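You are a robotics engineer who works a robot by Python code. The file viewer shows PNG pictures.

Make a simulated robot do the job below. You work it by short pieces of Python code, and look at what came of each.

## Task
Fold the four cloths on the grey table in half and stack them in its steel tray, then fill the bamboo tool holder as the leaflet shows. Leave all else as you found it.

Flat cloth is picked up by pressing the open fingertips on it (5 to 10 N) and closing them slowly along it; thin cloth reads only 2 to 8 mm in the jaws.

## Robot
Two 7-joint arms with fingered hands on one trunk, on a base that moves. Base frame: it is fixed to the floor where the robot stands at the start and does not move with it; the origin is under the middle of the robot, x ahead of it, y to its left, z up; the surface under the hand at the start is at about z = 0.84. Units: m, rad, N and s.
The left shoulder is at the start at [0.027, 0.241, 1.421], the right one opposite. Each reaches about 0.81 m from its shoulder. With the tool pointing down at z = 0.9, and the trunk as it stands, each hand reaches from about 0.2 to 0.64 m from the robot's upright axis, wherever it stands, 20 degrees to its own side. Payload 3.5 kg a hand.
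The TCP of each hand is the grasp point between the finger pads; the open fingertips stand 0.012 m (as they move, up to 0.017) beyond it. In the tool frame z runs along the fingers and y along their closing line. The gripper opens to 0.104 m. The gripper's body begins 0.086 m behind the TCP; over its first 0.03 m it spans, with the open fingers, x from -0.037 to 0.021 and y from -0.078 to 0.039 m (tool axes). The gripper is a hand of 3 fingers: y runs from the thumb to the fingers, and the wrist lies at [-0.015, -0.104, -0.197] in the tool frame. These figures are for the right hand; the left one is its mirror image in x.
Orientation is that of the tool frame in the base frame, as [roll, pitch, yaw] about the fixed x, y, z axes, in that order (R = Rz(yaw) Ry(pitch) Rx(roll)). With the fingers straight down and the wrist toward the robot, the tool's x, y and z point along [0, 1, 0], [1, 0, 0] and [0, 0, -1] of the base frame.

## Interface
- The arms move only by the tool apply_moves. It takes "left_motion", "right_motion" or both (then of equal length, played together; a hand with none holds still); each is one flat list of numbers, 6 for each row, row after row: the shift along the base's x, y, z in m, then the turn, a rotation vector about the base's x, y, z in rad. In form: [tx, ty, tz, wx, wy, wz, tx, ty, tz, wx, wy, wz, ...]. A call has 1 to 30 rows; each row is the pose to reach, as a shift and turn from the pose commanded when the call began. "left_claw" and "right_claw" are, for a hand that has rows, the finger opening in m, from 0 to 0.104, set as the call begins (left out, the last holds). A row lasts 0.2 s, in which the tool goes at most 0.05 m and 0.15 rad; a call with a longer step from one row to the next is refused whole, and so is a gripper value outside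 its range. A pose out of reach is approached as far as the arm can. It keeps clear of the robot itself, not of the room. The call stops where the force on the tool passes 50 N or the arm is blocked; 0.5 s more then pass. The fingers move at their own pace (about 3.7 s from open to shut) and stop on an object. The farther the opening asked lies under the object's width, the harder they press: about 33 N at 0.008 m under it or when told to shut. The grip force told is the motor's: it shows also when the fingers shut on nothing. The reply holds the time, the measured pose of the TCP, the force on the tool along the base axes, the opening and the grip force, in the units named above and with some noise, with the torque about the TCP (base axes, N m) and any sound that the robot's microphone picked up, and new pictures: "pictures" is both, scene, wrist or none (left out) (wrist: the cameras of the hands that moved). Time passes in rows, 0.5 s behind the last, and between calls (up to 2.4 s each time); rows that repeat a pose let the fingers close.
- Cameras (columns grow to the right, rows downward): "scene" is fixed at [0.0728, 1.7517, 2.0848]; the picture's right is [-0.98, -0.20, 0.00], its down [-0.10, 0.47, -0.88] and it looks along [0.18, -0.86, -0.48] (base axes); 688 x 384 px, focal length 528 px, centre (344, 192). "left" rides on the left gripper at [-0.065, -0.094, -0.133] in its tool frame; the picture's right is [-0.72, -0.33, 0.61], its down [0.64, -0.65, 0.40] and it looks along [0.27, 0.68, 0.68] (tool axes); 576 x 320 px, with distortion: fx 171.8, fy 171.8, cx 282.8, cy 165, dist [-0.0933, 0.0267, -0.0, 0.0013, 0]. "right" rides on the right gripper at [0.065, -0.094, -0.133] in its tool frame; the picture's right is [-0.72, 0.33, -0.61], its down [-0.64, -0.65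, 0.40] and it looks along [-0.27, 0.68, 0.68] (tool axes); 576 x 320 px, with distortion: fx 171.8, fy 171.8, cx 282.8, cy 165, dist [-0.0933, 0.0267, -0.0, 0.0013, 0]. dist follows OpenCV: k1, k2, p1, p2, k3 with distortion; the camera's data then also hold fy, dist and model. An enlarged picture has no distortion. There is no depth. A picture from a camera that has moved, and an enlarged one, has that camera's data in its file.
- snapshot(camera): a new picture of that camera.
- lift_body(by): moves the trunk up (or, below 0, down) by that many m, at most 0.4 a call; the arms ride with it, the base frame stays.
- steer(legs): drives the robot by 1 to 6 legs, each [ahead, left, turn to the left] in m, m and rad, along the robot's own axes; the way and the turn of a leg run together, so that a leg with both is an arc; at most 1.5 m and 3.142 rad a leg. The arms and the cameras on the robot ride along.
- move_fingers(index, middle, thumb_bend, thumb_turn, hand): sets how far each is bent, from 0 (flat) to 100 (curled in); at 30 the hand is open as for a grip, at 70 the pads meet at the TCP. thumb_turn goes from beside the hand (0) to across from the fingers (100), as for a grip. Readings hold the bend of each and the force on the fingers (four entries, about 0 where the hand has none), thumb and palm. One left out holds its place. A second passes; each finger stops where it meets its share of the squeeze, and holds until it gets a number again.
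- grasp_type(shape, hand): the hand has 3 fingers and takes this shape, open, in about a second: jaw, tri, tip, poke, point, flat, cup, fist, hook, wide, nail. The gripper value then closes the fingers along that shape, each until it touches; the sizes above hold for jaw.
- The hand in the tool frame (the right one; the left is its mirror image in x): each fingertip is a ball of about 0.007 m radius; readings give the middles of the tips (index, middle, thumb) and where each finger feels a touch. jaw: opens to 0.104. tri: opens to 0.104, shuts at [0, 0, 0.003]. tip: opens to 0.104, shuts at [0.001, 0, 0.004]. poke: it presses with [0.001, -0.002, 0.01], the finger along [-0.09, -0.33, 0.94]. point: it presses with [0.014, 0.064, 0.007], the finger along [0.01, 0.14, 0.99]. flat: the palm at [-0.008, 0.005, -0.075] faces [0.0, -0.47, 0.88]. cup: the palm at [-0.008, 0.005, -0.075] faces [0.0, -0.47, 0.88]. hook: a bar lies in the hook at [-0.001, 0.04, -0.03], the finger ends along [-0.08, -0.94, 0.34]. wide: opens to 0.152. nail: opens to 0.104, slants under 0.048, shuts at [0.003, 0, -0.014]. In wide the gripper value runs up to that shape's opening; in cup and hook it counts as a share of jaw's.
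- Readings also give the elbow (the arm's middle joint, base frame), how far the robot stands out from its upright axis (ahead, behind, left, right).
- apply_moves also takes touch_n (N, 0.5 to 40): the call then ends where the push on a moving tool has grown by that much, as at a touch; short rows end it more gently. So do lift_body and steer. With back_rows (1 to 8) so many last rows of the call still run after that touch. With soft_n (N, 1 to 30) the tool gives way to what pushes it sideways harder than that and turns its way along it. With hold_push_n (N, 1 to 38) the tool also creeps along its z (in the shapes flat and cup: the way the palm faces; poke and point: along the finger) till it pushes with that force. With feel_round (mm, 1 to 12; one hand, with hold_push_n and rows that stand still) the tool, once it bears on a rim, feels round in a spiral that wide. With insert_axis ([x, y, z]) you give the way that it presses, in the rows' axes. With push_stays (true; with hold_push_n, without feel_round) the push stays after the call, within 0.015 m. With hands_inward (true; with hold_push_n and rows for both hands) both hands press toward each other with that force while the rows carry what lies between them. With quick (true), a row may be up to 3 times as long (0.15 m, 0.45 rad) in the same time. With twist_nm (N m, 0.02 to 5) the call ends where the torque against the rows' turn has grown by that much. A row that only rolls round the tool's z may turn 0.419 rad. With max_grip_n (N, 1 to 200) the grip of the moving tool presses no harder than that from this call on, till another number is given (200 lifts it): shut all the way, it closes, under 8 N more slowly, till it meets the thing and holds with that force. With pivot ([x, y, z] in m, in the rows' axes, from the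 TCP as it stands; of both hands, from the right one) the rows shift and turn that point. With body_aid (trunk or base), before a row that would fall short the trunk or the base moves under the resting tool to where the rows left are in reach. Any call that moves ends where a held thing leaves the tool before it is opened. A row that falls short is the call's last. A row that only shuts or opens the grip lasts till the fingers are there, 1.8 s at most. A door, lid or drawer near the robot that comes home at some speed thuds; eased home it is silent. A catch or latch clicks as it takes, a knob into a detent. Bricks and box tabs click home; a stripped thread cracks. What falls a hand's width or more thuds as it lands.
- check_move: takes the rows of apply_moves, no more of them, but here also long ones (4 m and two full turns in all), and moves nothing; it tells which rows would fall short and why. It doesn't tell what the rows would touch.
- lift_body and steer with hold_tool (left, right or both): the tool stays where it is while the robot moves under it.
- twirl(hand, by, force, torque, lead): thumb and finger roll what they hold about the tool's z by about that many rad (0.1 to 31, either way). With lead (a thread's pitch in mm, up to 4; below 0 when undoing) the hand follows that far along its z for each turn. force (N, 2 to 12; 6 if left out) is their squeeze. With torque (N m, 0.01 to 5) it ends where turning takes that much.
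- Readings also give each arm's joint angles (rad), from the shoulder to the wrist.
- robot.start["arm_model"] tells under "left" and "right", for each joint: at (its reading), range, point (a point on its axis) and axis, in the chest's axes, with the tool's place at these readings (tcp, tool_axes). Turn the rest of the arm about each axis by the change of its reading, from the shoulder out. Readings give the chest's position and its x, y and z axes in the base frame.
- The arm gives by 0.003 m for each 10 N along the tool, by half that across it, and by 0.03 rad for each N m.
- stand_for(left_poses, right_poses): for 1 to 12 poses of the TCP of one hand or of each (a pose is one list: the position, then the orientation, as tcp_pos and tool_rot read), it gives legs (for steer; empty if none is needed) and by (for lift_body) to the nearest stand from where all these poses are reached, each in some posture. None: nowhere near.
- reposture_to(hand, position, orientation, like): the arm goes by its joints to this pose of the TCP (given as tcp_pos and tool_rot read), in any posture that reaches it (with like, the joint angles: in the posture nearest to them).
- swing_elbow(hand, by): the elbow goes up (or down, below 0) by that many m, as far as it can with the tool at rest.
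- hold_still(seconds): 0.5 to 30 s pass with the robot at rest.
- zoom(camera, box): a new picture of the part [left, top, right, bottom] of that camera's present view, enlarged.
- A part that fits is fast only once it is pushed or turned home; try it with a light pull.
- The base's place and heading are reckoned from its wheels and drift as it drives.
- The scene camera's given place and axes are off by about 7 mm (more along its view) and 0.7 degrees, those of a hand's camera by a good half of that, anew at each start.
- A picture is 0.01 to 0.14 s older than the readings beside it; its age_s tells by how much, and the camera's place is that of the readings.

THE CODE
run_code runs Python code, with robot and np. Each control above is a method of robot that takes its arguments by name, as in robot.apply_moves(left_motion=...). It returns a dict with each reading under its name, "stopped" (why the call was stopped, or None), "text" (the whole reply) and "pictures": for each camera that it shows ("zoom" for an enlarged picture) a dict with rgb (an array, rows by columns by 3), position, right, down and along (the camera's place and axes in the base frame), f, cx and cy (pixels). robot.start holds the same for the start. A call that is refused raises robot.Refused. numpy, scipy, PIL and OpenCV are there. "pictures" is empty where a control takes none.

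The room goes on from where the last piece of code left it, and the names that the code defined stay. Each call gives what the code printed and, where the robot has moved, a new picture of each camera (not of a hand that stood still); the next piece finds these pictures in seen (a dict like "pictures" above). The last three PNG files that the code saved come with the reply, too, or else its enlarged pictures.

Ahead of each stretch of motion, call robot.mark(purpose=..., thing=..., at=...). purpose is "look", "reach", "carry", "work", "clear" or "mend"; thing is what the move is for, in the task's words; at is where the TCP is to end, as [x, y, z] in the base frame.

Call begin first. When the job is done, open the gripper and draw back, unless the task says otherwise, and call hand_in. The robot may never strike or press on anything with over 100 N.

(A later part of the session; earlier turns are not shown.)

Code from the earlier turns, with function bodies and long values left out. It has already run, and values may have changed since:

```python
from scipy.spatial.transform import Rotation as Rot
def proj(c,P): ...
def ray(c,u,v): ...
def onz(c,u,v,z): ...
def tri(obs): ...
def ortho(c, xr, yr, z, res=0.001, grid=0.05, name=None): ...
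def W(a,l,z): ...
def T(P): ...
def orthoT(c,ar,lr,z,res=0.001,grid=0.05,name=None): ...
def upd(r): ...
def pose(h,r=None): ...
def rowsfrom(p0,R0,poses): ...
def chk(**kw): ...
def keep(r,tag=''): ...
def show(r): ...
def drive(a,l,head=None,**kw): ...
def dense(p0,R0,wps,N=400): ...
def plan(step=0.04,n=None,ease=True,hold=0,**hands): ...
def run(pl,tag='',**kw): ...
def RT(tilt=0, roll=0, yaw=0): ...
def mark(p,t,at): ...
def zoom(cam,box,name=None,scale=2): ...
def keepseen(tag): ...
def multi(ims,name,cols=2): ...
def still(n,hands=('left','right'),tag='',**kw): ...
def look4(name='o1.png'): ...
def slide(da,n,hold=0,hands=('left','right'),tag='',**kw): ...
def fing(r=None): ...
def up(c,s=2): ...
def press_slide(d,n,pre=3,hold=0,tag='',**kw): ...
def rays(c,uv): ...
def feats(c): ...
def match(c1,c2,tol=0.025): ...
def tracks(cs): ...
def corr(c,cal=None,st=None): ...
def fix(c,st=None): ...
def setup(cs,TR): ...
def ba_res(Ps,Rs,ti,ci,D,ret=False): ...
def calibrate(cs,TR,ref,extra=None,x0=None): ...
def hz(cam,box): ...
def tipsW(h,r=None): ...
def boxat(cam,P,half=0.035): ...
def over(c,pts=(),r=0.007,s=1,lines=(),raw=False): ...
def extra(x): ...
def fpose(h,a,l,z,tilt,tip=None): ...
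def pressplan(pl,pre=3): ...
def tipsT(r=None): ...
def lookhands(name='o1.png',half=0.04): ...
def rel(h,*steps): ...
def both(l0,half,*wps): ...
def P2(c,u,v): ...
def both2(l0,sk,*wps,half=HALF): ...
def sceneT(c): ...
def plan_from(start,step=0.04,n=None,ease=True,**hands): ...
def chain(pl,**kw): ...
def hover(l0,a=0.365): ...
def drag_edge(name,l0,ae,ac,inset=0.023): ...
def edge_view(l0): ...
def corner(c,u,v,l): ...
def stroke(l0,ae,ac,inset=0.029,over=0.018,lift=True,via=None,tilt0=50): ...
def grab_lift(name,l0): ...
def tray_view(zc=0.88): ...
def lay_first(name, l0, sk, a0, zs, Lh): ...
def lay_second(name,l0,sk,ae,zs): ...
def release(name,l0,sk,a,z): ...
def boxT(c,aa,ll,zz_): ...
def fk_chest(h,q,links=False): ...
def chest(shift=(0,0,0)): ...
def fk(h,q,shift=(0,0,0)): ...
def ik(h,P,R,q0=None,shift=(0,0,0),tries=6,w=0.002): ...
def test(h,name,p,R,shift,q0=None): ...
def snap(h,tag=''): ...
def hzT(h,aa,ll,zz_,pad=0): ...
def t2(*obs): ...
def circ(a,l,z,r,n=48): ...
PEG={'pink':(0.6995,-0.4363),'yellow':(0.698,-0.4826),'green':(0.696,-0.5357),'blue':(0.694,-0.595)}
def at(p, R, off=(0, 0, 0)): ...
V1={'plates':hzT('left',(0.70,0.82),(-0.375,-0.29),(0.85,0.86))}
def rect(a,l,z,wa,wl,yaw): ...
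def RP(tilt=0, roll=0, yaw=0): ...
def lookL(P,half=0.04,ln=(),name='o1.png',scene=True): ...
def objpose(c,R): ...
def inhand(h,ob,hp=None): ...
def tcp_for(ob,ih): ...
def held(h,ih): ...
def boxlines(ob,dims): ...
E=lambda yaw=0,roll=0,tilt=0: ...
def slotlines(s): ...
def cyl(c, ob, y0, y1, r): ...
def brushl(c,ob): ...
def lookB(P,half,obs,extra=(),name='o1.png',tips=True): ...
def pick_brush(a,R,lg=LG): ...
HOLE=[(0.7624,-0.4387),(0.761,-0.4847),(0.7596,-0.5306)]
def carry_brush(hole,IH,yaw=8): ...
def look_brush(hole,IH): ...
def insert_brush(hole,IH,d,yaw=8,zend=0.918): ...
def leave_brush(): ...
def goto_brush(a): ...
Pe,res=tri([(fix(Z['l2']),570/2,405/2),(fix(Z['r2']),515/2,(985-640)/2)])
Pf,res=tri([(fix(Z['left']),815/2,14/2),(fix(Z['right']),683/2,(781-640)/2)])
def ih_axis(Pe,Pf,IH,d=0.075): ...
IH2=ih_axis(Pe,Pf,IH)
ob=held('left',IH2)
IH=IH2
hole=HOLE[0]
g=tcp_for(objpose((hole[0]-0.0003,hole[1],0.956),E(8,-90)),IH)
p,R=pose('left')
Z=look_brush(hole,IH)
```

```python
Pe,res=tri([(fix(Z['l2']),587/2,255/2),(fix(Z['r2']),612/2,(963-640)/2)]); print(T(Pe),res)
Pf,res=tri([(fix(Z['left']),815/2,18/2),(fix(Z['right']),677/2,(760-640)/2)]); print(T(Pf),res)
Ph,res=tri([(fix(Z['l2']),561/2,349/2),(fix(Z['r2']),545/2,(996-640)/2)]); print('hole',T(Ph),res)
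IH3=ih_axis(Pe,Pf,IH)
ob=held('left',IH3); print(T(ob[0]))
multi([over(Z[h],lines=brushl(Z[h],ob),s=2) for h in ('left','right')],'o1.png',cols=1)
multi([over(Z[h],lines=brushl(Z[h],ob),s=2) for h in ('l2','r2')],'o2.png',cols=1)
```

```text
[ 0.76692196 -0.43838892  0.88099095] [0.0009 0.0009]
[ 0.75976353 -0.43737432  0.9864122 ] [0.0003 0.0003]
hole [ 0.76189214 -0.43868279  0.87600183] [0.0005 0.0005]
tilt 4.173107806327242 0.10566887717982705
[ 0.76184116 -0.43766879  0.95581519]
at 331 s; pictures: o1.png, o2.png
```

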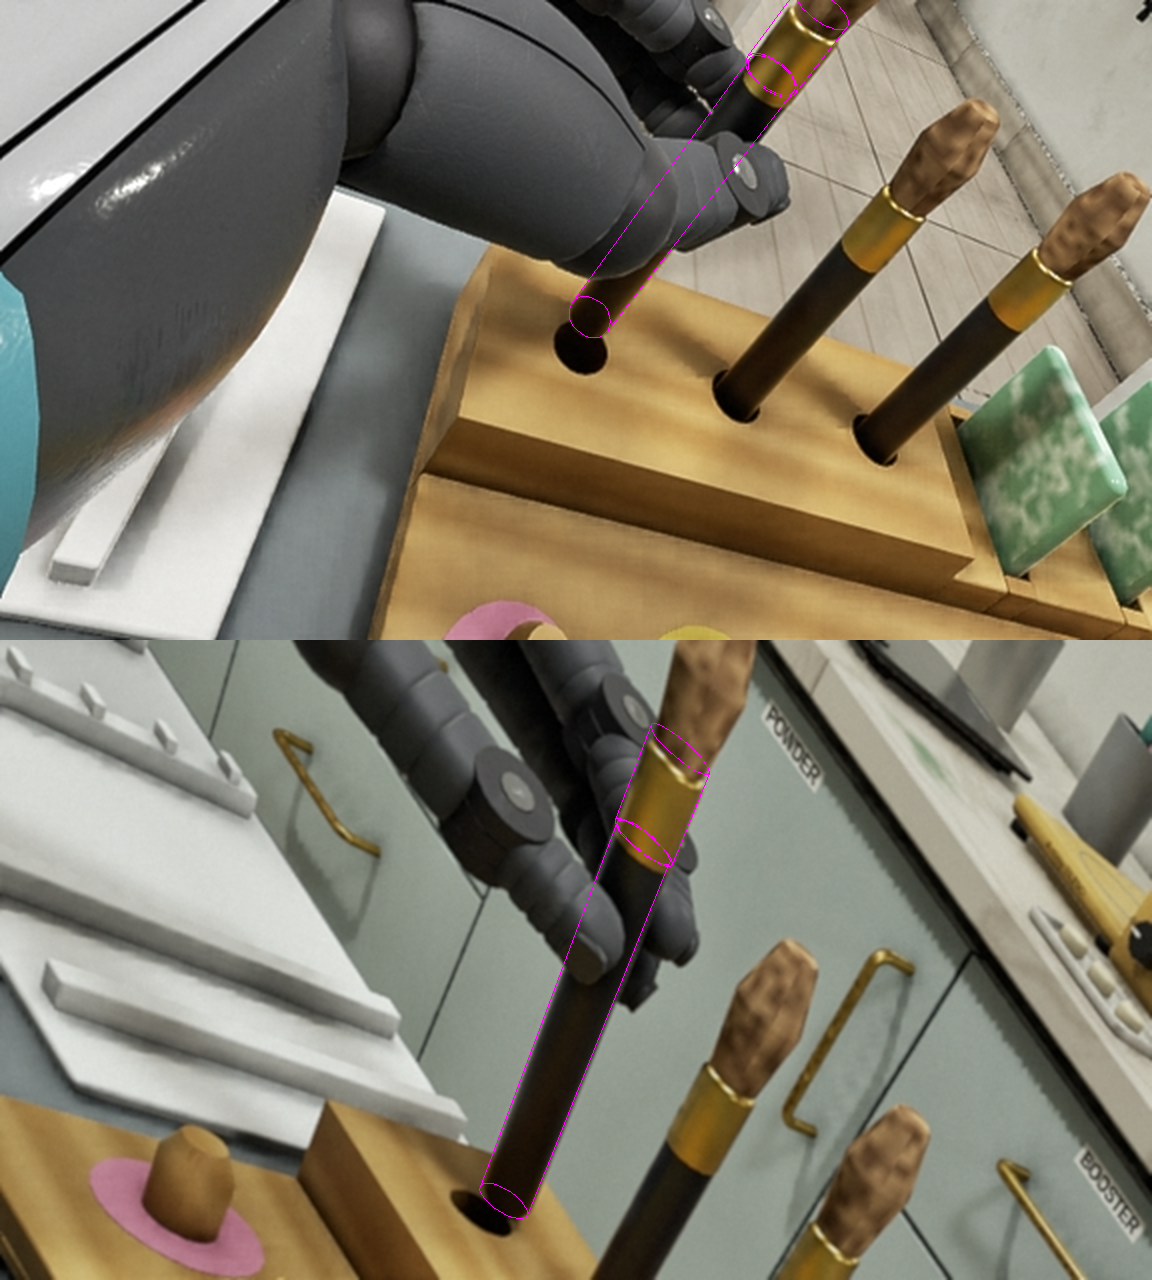

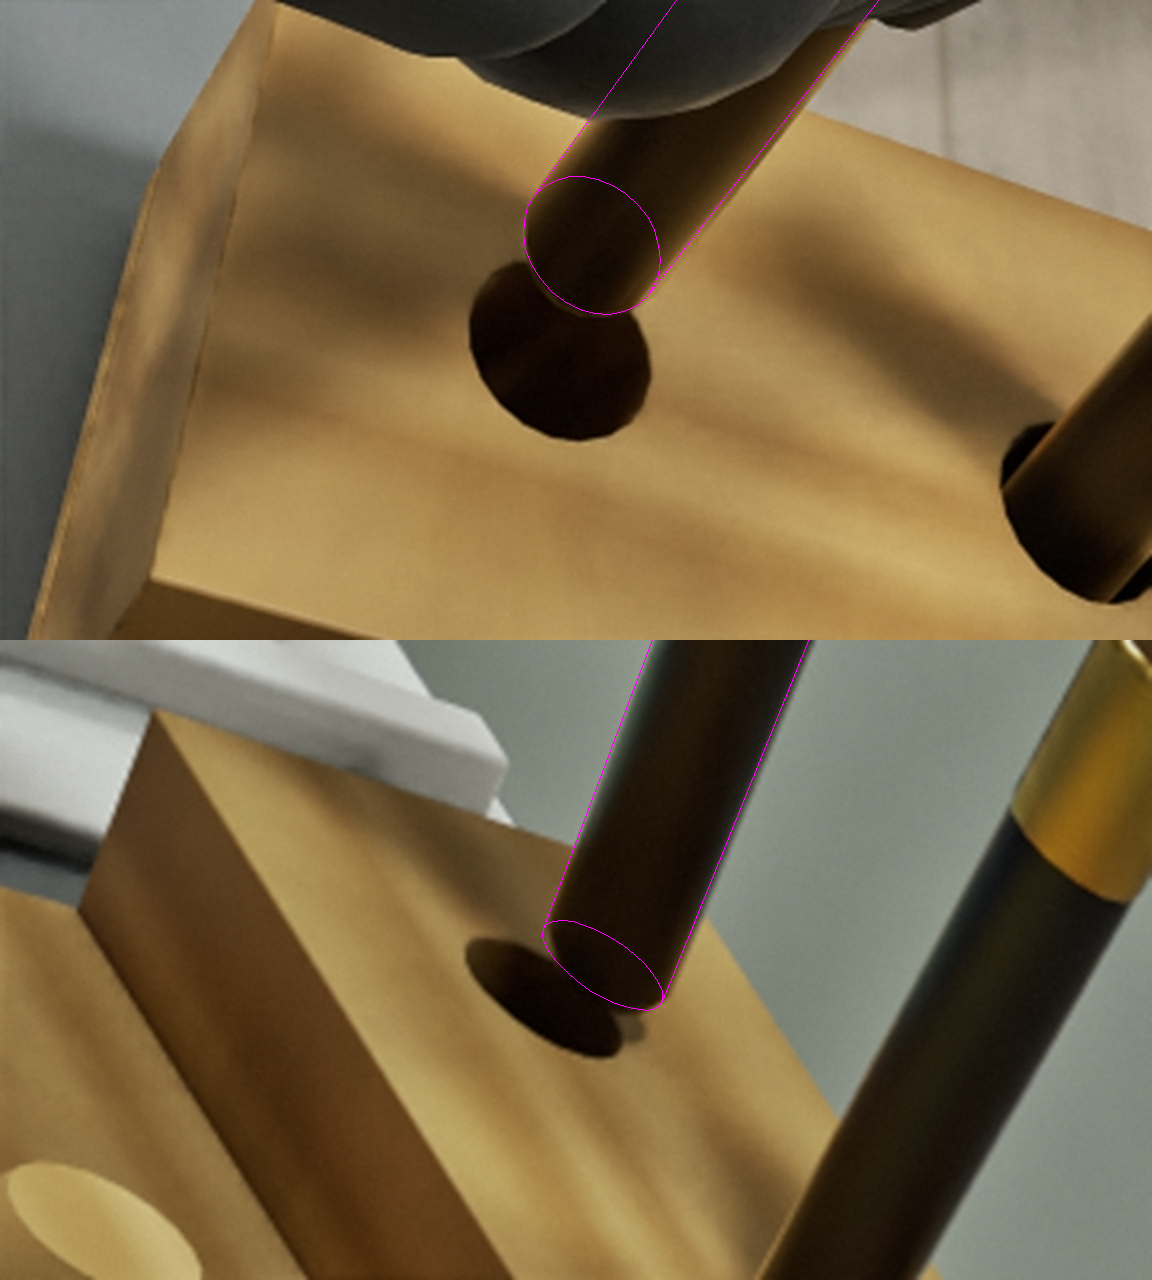

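```python
IH=IH3; hole=(0.7621,-0.4387)
g=tcp_for(objpose((*hole,0.9545),E(8,-90)),IH)
r=run(plan(n=2,ease=False,left=[g]),pictures='wrist'); fing(); print(T(held('left',IH)[0]))
Z=look_brush(hole,IH)
```

```text
t=332.4 stopped=None base=[-0.0943, -0.5108, -0.402]
 left T=[ 0.761  -0.4384  0.9507] rot=[-71.5 -13.2  16.7] F=[ 6.4  2.5 -3.4] w=0.0074 g=9.6
 right T=[ 0.6199 -0.7593  0.9707] rot=[ 2.3 -9.9 24.7] F=[ 0.3  0.7 -0.2] w=0.0392 g=0.0
{'left_moment': [-0.46, -0.07, -0.83], 'left_finger forces': [6.1, 3.3, 0.0, 0.1, 9.2, 0.0], 'left_fingertips': [[-0.0038, 0.0112, 0.0035], [0.0111, 0.0118, 0.0034], [0.0001, -0.0108, 0.0035]], 'left_touch': [[-0.0051, 0.0066, 0.002], [0.0099, 0.007, 0.0045], [-0.0003, -0.005, 0.0019]], 'left_joint angles': [0.824, 0.555, -0.906, 1.515, 0.363, -0.311, 1.876], 'right_moment': [-0.06, 0.03, -0.03], 'right_finger forces': [0.0, 0.0, 0.0, 0.0, 0.0, 0.0], 'right_fingertips': [[0.0065, 0.0266, 0.0041], [-0.0106, 0.0275, 0.0034], [-0.0001, -0.0283, 0.0033]], 'right_joint angles': [1.274, 1.222, -1.258, 2.115, 0.976, -0.838, 0.6]}
[ 0.76213868 -0.43862482  0.95404648]
at 332 s; pictures: scene, left, o1.png, o2.png
```

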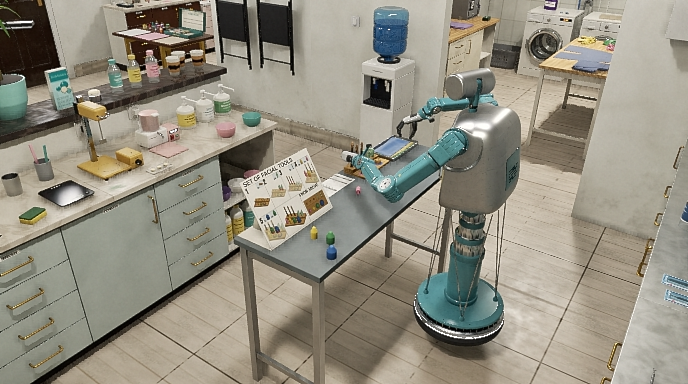

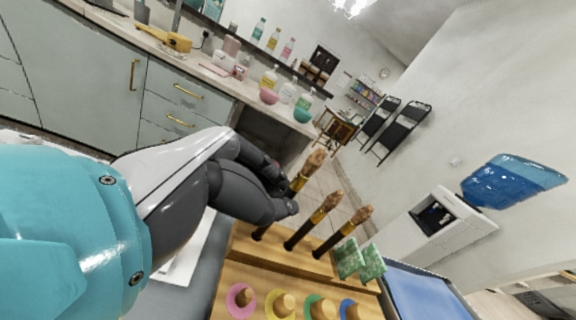

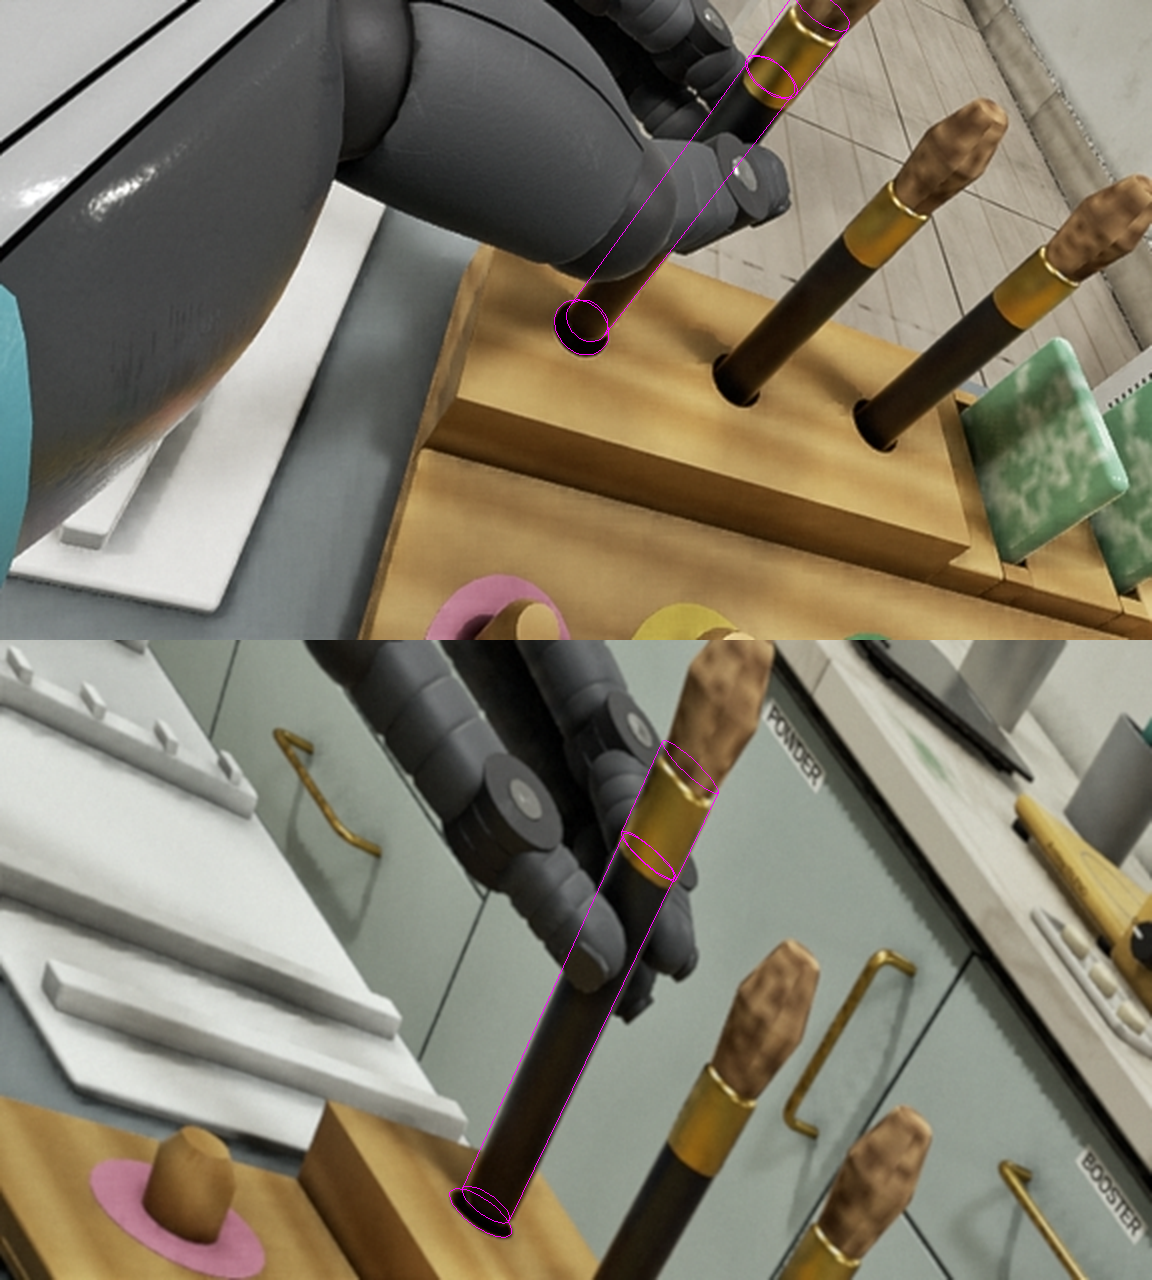

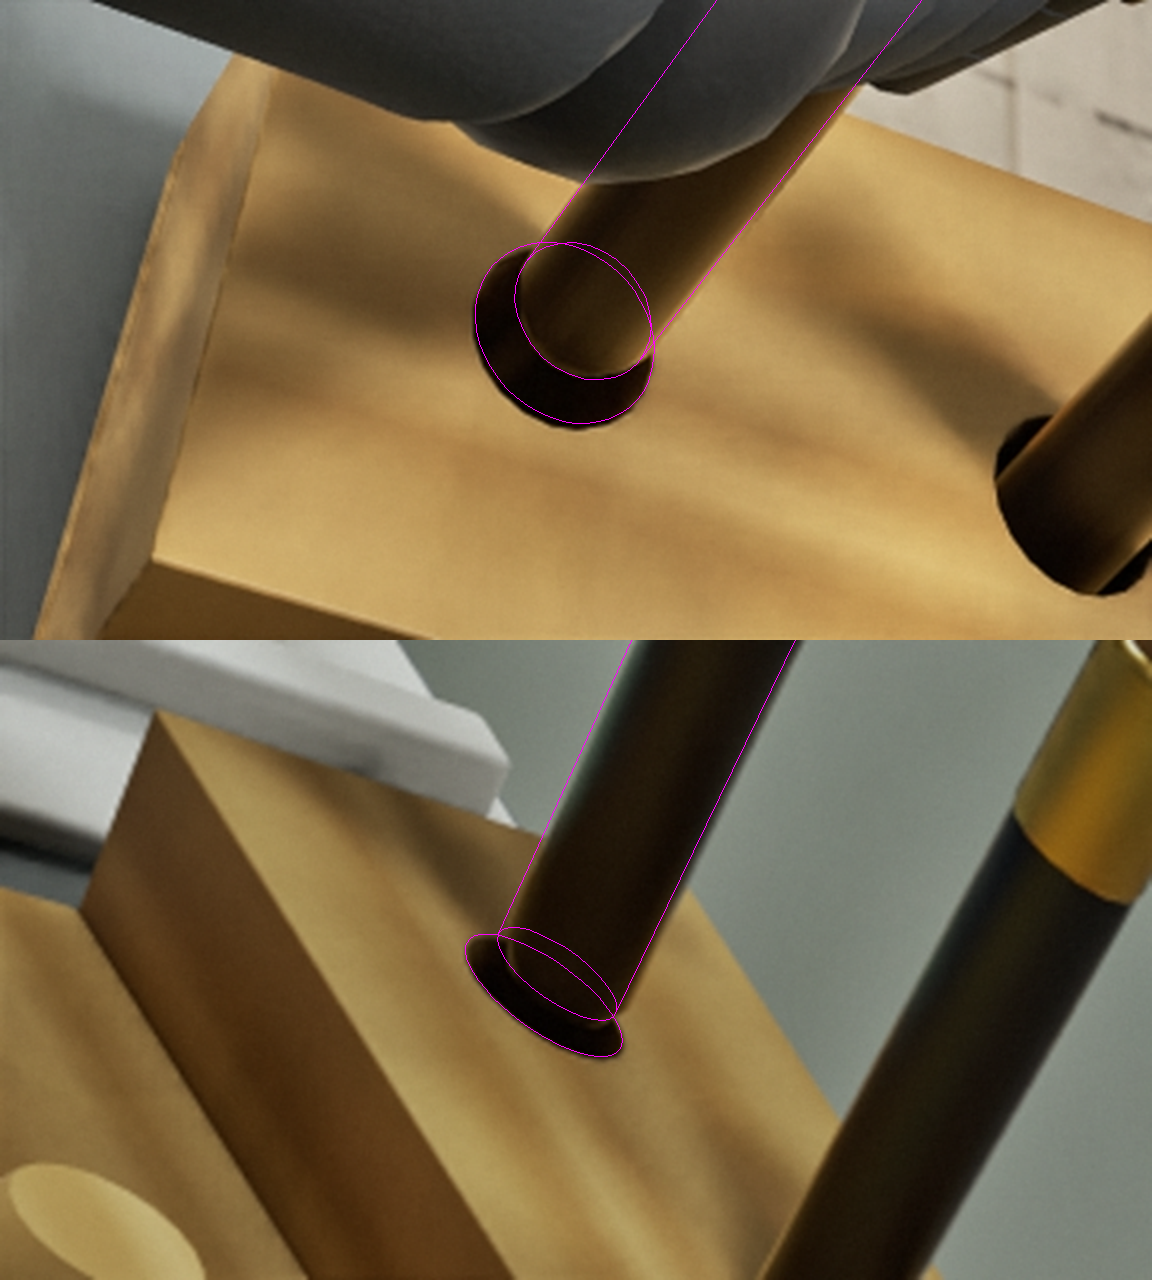

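```python
mark('carry','brush',pose('left')[0]+W(0,0,-0.032))
r=run({'left':rel('left',(0,0,-0.006),(0,0,-0.013),(0,0,-0.020),(0,0,-0.027),(0,0,-0.0325))},touch_n=3.5,pictures='wrist'); fing(); print(T(held('left',IH)[0]))
Z=look_brush(hole,IH)
multi([orthoT(fix(V1[k]),(0.57,0.68),(-0.34,-0.23),0.8495,0.00017,0.01) for k in('cupL','cupR')],'o2.png')
```

```text
t=334.1 stopped=None base=[-0.0943, -0.5108, -0.402]
 left T=[ 0.7609 -0.4384  0.9191] rot=[-71.6 -13.3  16.6] F=[ 6.3  2.8 -0.6] w=0.0074 g=9.8
 right T=[ 0.6198 -0.7593  0.9708] rot=[ 2.3 -9.9 24.7] F=[-0.2  1.  -0.3] w=0.0392 g=0.1
{'left_moment': [-0.38, -0.02, -0.83], 'left_finger forces': [6.3, 3.4, 0.1, 0.1, 9.2, 0.0], 'left_fingertips': [[-0.0038, 0.0112, 0.0035], [0.0111, 0.0118, 0.0034], [0.0001, -0.0108, 0.0035]], 'left_touch': [[-0.0058, 0.007, 0.0014], [0.0103, 0.0073, 0.0046], [0.0, -0.0054, 0.0022]], 'left_joint angles': [0.782, 0.518, -0.902, 1.429, 0.339, -0.227, 1.852], 'right_moment': [-0.11, -0.01, -0.08], 'right_finger forces': [0.0, 0.1, 0.1, 0.1, 0.0, 0.0], 'right_fingertips': [[0.0065, 0.0266, 0.0041], [-0.0106, 0.0275, 0.0034], [-0.0001, -0.0283, 0.0033]], 'right_joint angles': [1.274, 1.222, -1.258, 2.115, 0.976, -0.838, 0.6]}
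[ 0.76200007 -0.43856668  0.92244937]
at 334 s; pictures: scene, left, o1.png, o2.png
```

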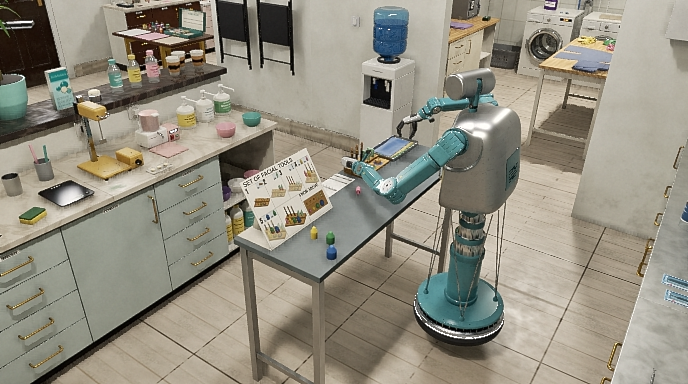

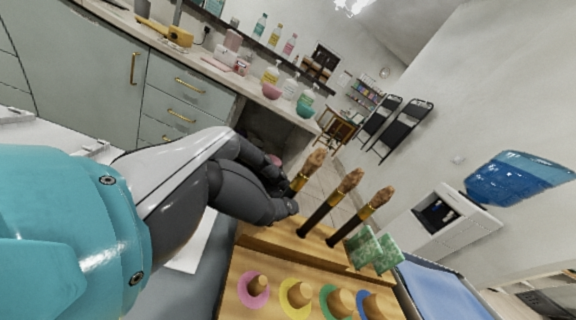

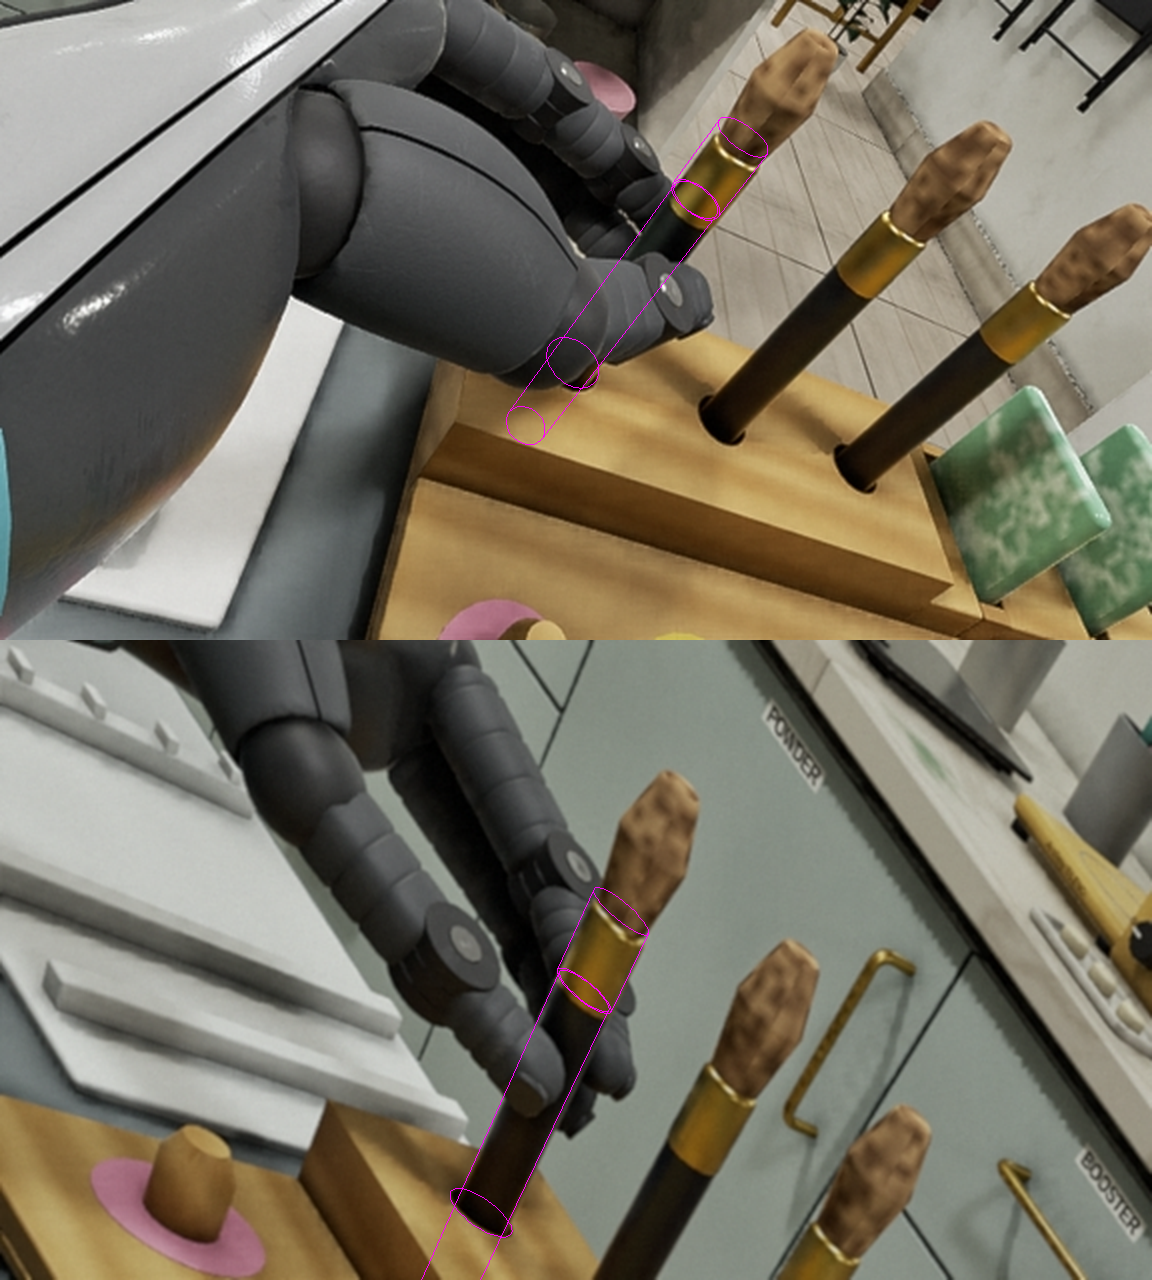

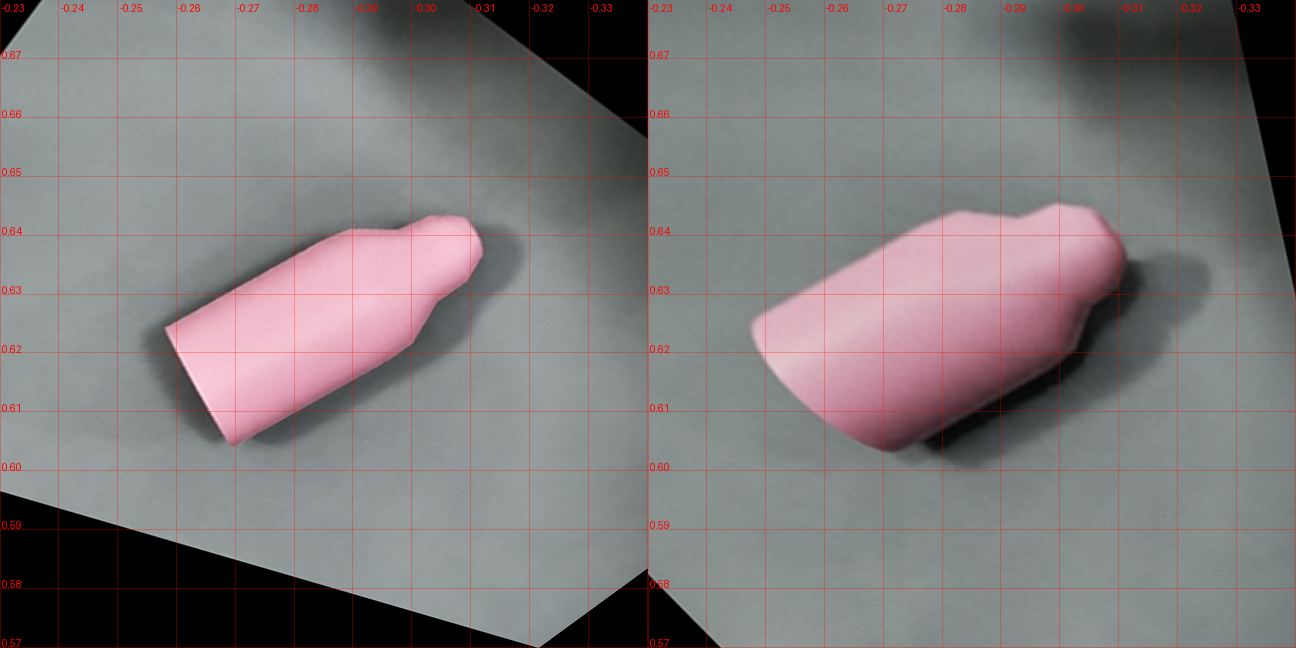

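```python
leave_brush()
PKb=np.array([0.614,-0.2637]); yawp=28.5
def cupobj(b,z,yaw):   # origin: centre of the open end; y points out of the opening
    return objpose((b[0],b[1],z),E(yaw))
dirp=np.array([np.sin(np.radians(yawp)),-np.cos(np.radians(yawp))])
Rc=RT(roll=25,yaw=yawp); OC=(0,0,0.0035)
gp=PKb+0.022*dirp
mark('reach','pink cup',at((*gp,0.852),Rc,OC)[0])
pl=plan(step=0.035,left=[(W(0.70,-0.355,0.945),RT(roll=-48,yaw=24)),(W(0.64,-0.295,0.925),RT(roll=12,yaw=28)),at((*gp,0.892),Rc,OC)])
rr=chk(**pl)
r=run(pl,left_claw=0.040,pictures='wrist'); tipsT()
def cupl(c,ob,r=0.0115,hc=0.034,ht=0.054): return cyl(c,ob,0,-hc,r)+cyl(c,ob,-ht+0.0005,-ht,0.003)
def lookC(P,half,ob,extra=(),name='o1.png',tips=True,**kw):
    Z={h:hz(h,boxat(h,P,half)) for h in('left','right')}
    multi([over(Z[h],tipsW('left') if tips else (),lines=cupl(Z[h],ob,**kw)+list(extra),s=2) for h in Z],name,cols=1); return Z
Z=lookC(W(0.625,-0.285,0.86),0.045,cupobj(PKb,0.85,yawp))
zr=hzT('right',(0.73,0.79),(-0.65,-0.43),(0.86,0.99)); up(zr,2).save('o2.png')
```

```text
t=336.6 stopped=None base=[-0.0943, -0.5108, -0.402]
 left T=[ 0.7494 -0.4075  0.9294] rot=[-71.5 -13.2  16.7] F=[ 6.8  2.4 -3.4] w=0.0263 g=0.0
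 right T=[ 0.6199 -0.7594  0.9706] rot=[ 2.3 -9.9 24.7] F=[ 0.1  0.6 -0.1] w=0.0392 g=0.0
every row is in reach
left fingertips at the last pose, as now bent (base frame): [[0.489, -0.504, 0.889], [0.487, -0.489, 0.896], [0.445, -0.503, 0.892]]
t=340.8 stopped=None base=[-0.0943, -0.5108, -0.402]
 left T=[ 0.625  -0.2846  0.8951] rot=[24.7  6.4 27.7] F=[-1.1 -1.2  1.8] w=0.0381 g=0.1
 right T=[ 0.62   -0.7592  0.9708] rot=[ 2.3 -9.9 24.7] F=[ 0.7  0.6 -0.1] w=0.0392 g=0.1
left [[0.6506, -0.2753, 0.8886], [0.643, -0.2614, 0.8965], [0.5992, -0.2961, 0.8923]]
right [[0.6417, -0.7421, 0.9714], [0.6496, -0.7573, 0.9723], [0.5952, -0.7707, 0.9626]]
at 341 s; pictures: scene, left, o1.png, o2.png
```

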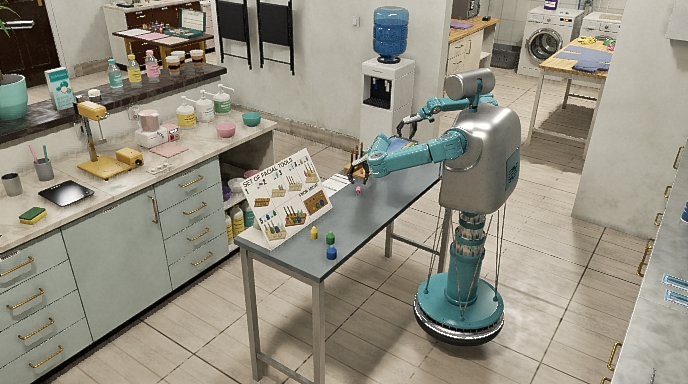

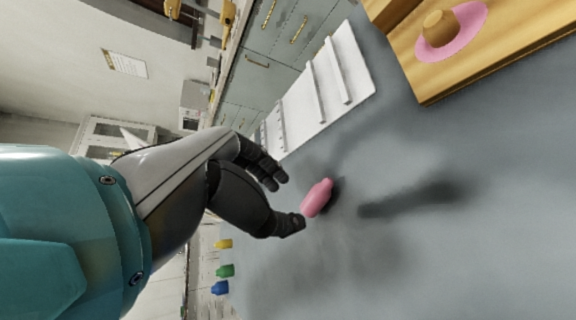

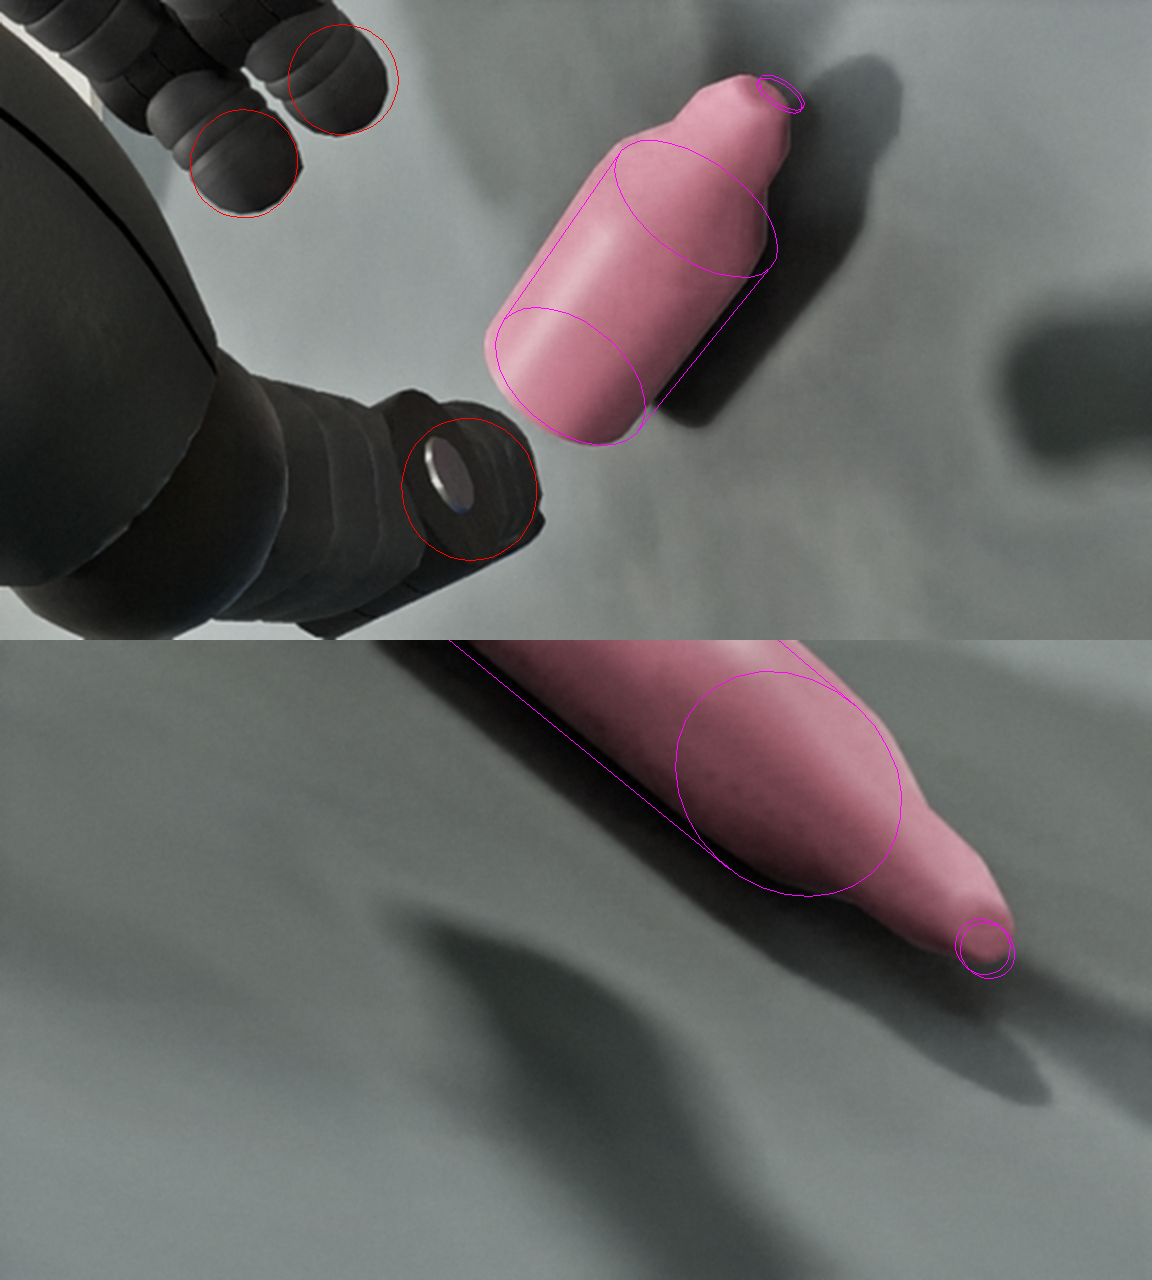

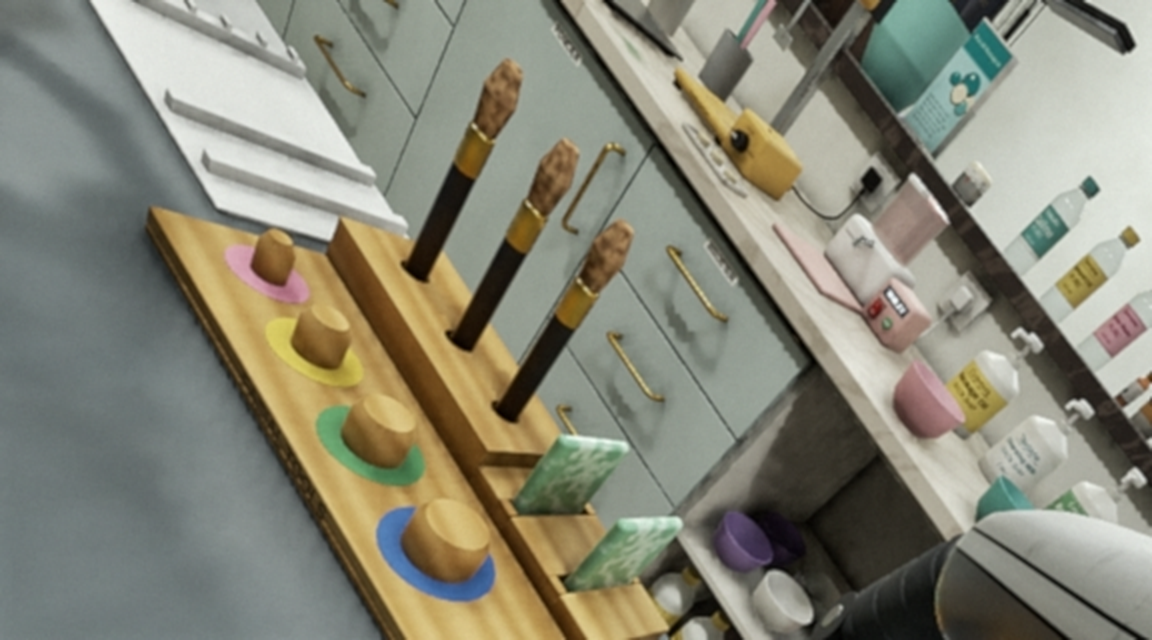

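```python
V2={'cups':hz('left',[195,228,255,305])}
g=at((*gp,0.8527),Rc,OC)
r=run(plan(n=4,ease=False,left=[g])); tipsT()
r=still(3,hands=('left',),left_claw=0.0,max_grip_n=8); tipsT(); fing()
hp=pose('left'); IH=inhand('left',cupobj(PKb,0.851,yawp),hp)
if 0.015<r['left_width']<0.028 and r['stopped'] is None:
    mark('carry','pink cup',W(*PEG['pink'],0.878))
    r=run({'left':rel('left',(0,0,0.005),(0.001,-0.001,0.016),(0.004,-0.006,0.034))},pictures='wrist'); fing()
Z=lookC(pose('left')[0],0.045,held('left',IH))
up(V2['cups'],2).save('o2.png')
```

```text
t=342.0 stopped=None base=[-0.0943, -0.5109, -0.402]
 left T=[ 0.6253 -0.2841  0.8552] rot=[24.4  6.1 28.2] F=[-1.3 -1.2  2.1] w=0.0381 g=0.0
 right T=[ 0.62   -0.7593  0.9707] rot=[ 2.3 -9.9 24.7] F=[0.8 0.4 0. ] w=0.0392 g=0.0
left [[0.6509, -0.2747, 0.8489], [0.6432, -0.2608, 0.8567], [0.5997, -0.2958, 0.8522]]
right [[0.6417, -0.7422, 0.9713], [0.6496, -0.7574, 0.9722], [0.5953, -0.7708, 0.9625]]
t=343.8 stopped=None base=[-0.0943, -0.5108, -0.402]
 left T=[ 0.625  -0.284   0.8556] rot=[24.4  6.1 28.2] F=[-1.1 -0.7  2.8] w=0.0181 g=7.9
 right T=[ 0.6199 -0.7593  0.9707] rot=[ 2.3 -9.9 24.7] F=[ 0.6  0.5 -0.2] w=0.0392 g=0.2
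left [[0.6409, -0.2798, 0.8498], [0.634, -0.2656, 0.8568], [0.6103, -0.2905, 0.8531]]
right [[0.6416, -0.7421, 0.9713], [0.6495, -0.7573, 0.9722], [0.5951, -0.7708, 0.9625]]
{'left_moment': [0.0, -0.04, -0.1], 'left_finger forces': [6.0, 2.4, 0.0, 0.0, 7.6, 0.0], 'left_fingertips': [[-0.006, 0.0159, 0.0036], [0.0113, 0.0167, 0.0039], [0.0002, -0.016, 0.0028]], 'left_touch': [[-0.0065, 0.0122, 0.0055], [0.0096, 0.0117, 0.0054], [0.0001, -0.0096, 0.0023]], 'left_joint angles': [1.237, 0.501, -1.47, 1.669, 0.51, -1.909, 1.438], 'right_moment': [-0.01, 0.07, -0.01], 'right_finger forces': [0.1, 0.0, 0.0, 0.0, 0.1, 0.0], 'right_fingertips': [[0.0065, 0.0266, 0.0041], [-0.0106, 0.0275, 0.0034], [-0.0001, -0.0283, 0.0033]], 'right_joint angles': [1.276, 1.222, -1.258, 2.115, 0.977, -0.84, 0.6]}
t=344.8 stopped=None base=[-0.0943, -0.5109, -0.402]
 left T=[ 0.6295 -0.2901  0.8898] rot=[24.4  6.1 28.1] F=[-1.4 -1.   0.9] w=0.0181 g=8.1
 right T=[ 0.6199 -0.7594  0.9706] rot=[ 2.3 -9.9 24.7] F=[0.3 0.5 0. ] w=0.0392 g=0.1
{'left_moment': [0.04, -0.11, -0.13], 'left_finger forces': [5.2, 2.1, 0.0, 0.1, 7.6, 0.0], 'left_fingertips': [[-0.006, 0.0159, 0.0036], [0.0113, 0.0167, 0.0039], [0.0002, -0.016, 0.0028]], 'left_touch': [[-0.0058, 0.0119, 0.004], [0.0098, 0.0122, 0.0059], [0.0001, -0.0096, 0.0031]], 'left_joint angles': [1.286, 0.492, -1.426, 1.698, 0.546, -1.976, 1.403], 'right_moment': [-0.03, 0.06, -0.03], 'right_finger forces': [0.0, 0.0, 0.0, 0.1, 0.0, 0.0], 'right_fingertips': [[0.0065, 0.0266, 0.0041], [-0.0106, 0.0275, 0.0034], [-0.0001, -0.0283, 0.0033]], 'right_joint angles': [1.276, 1.222, -1.258, 2.115, 0.977, -0.84, 0.6]}
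at 345 s; pictures: scene, left, o1.png, o2.png
```

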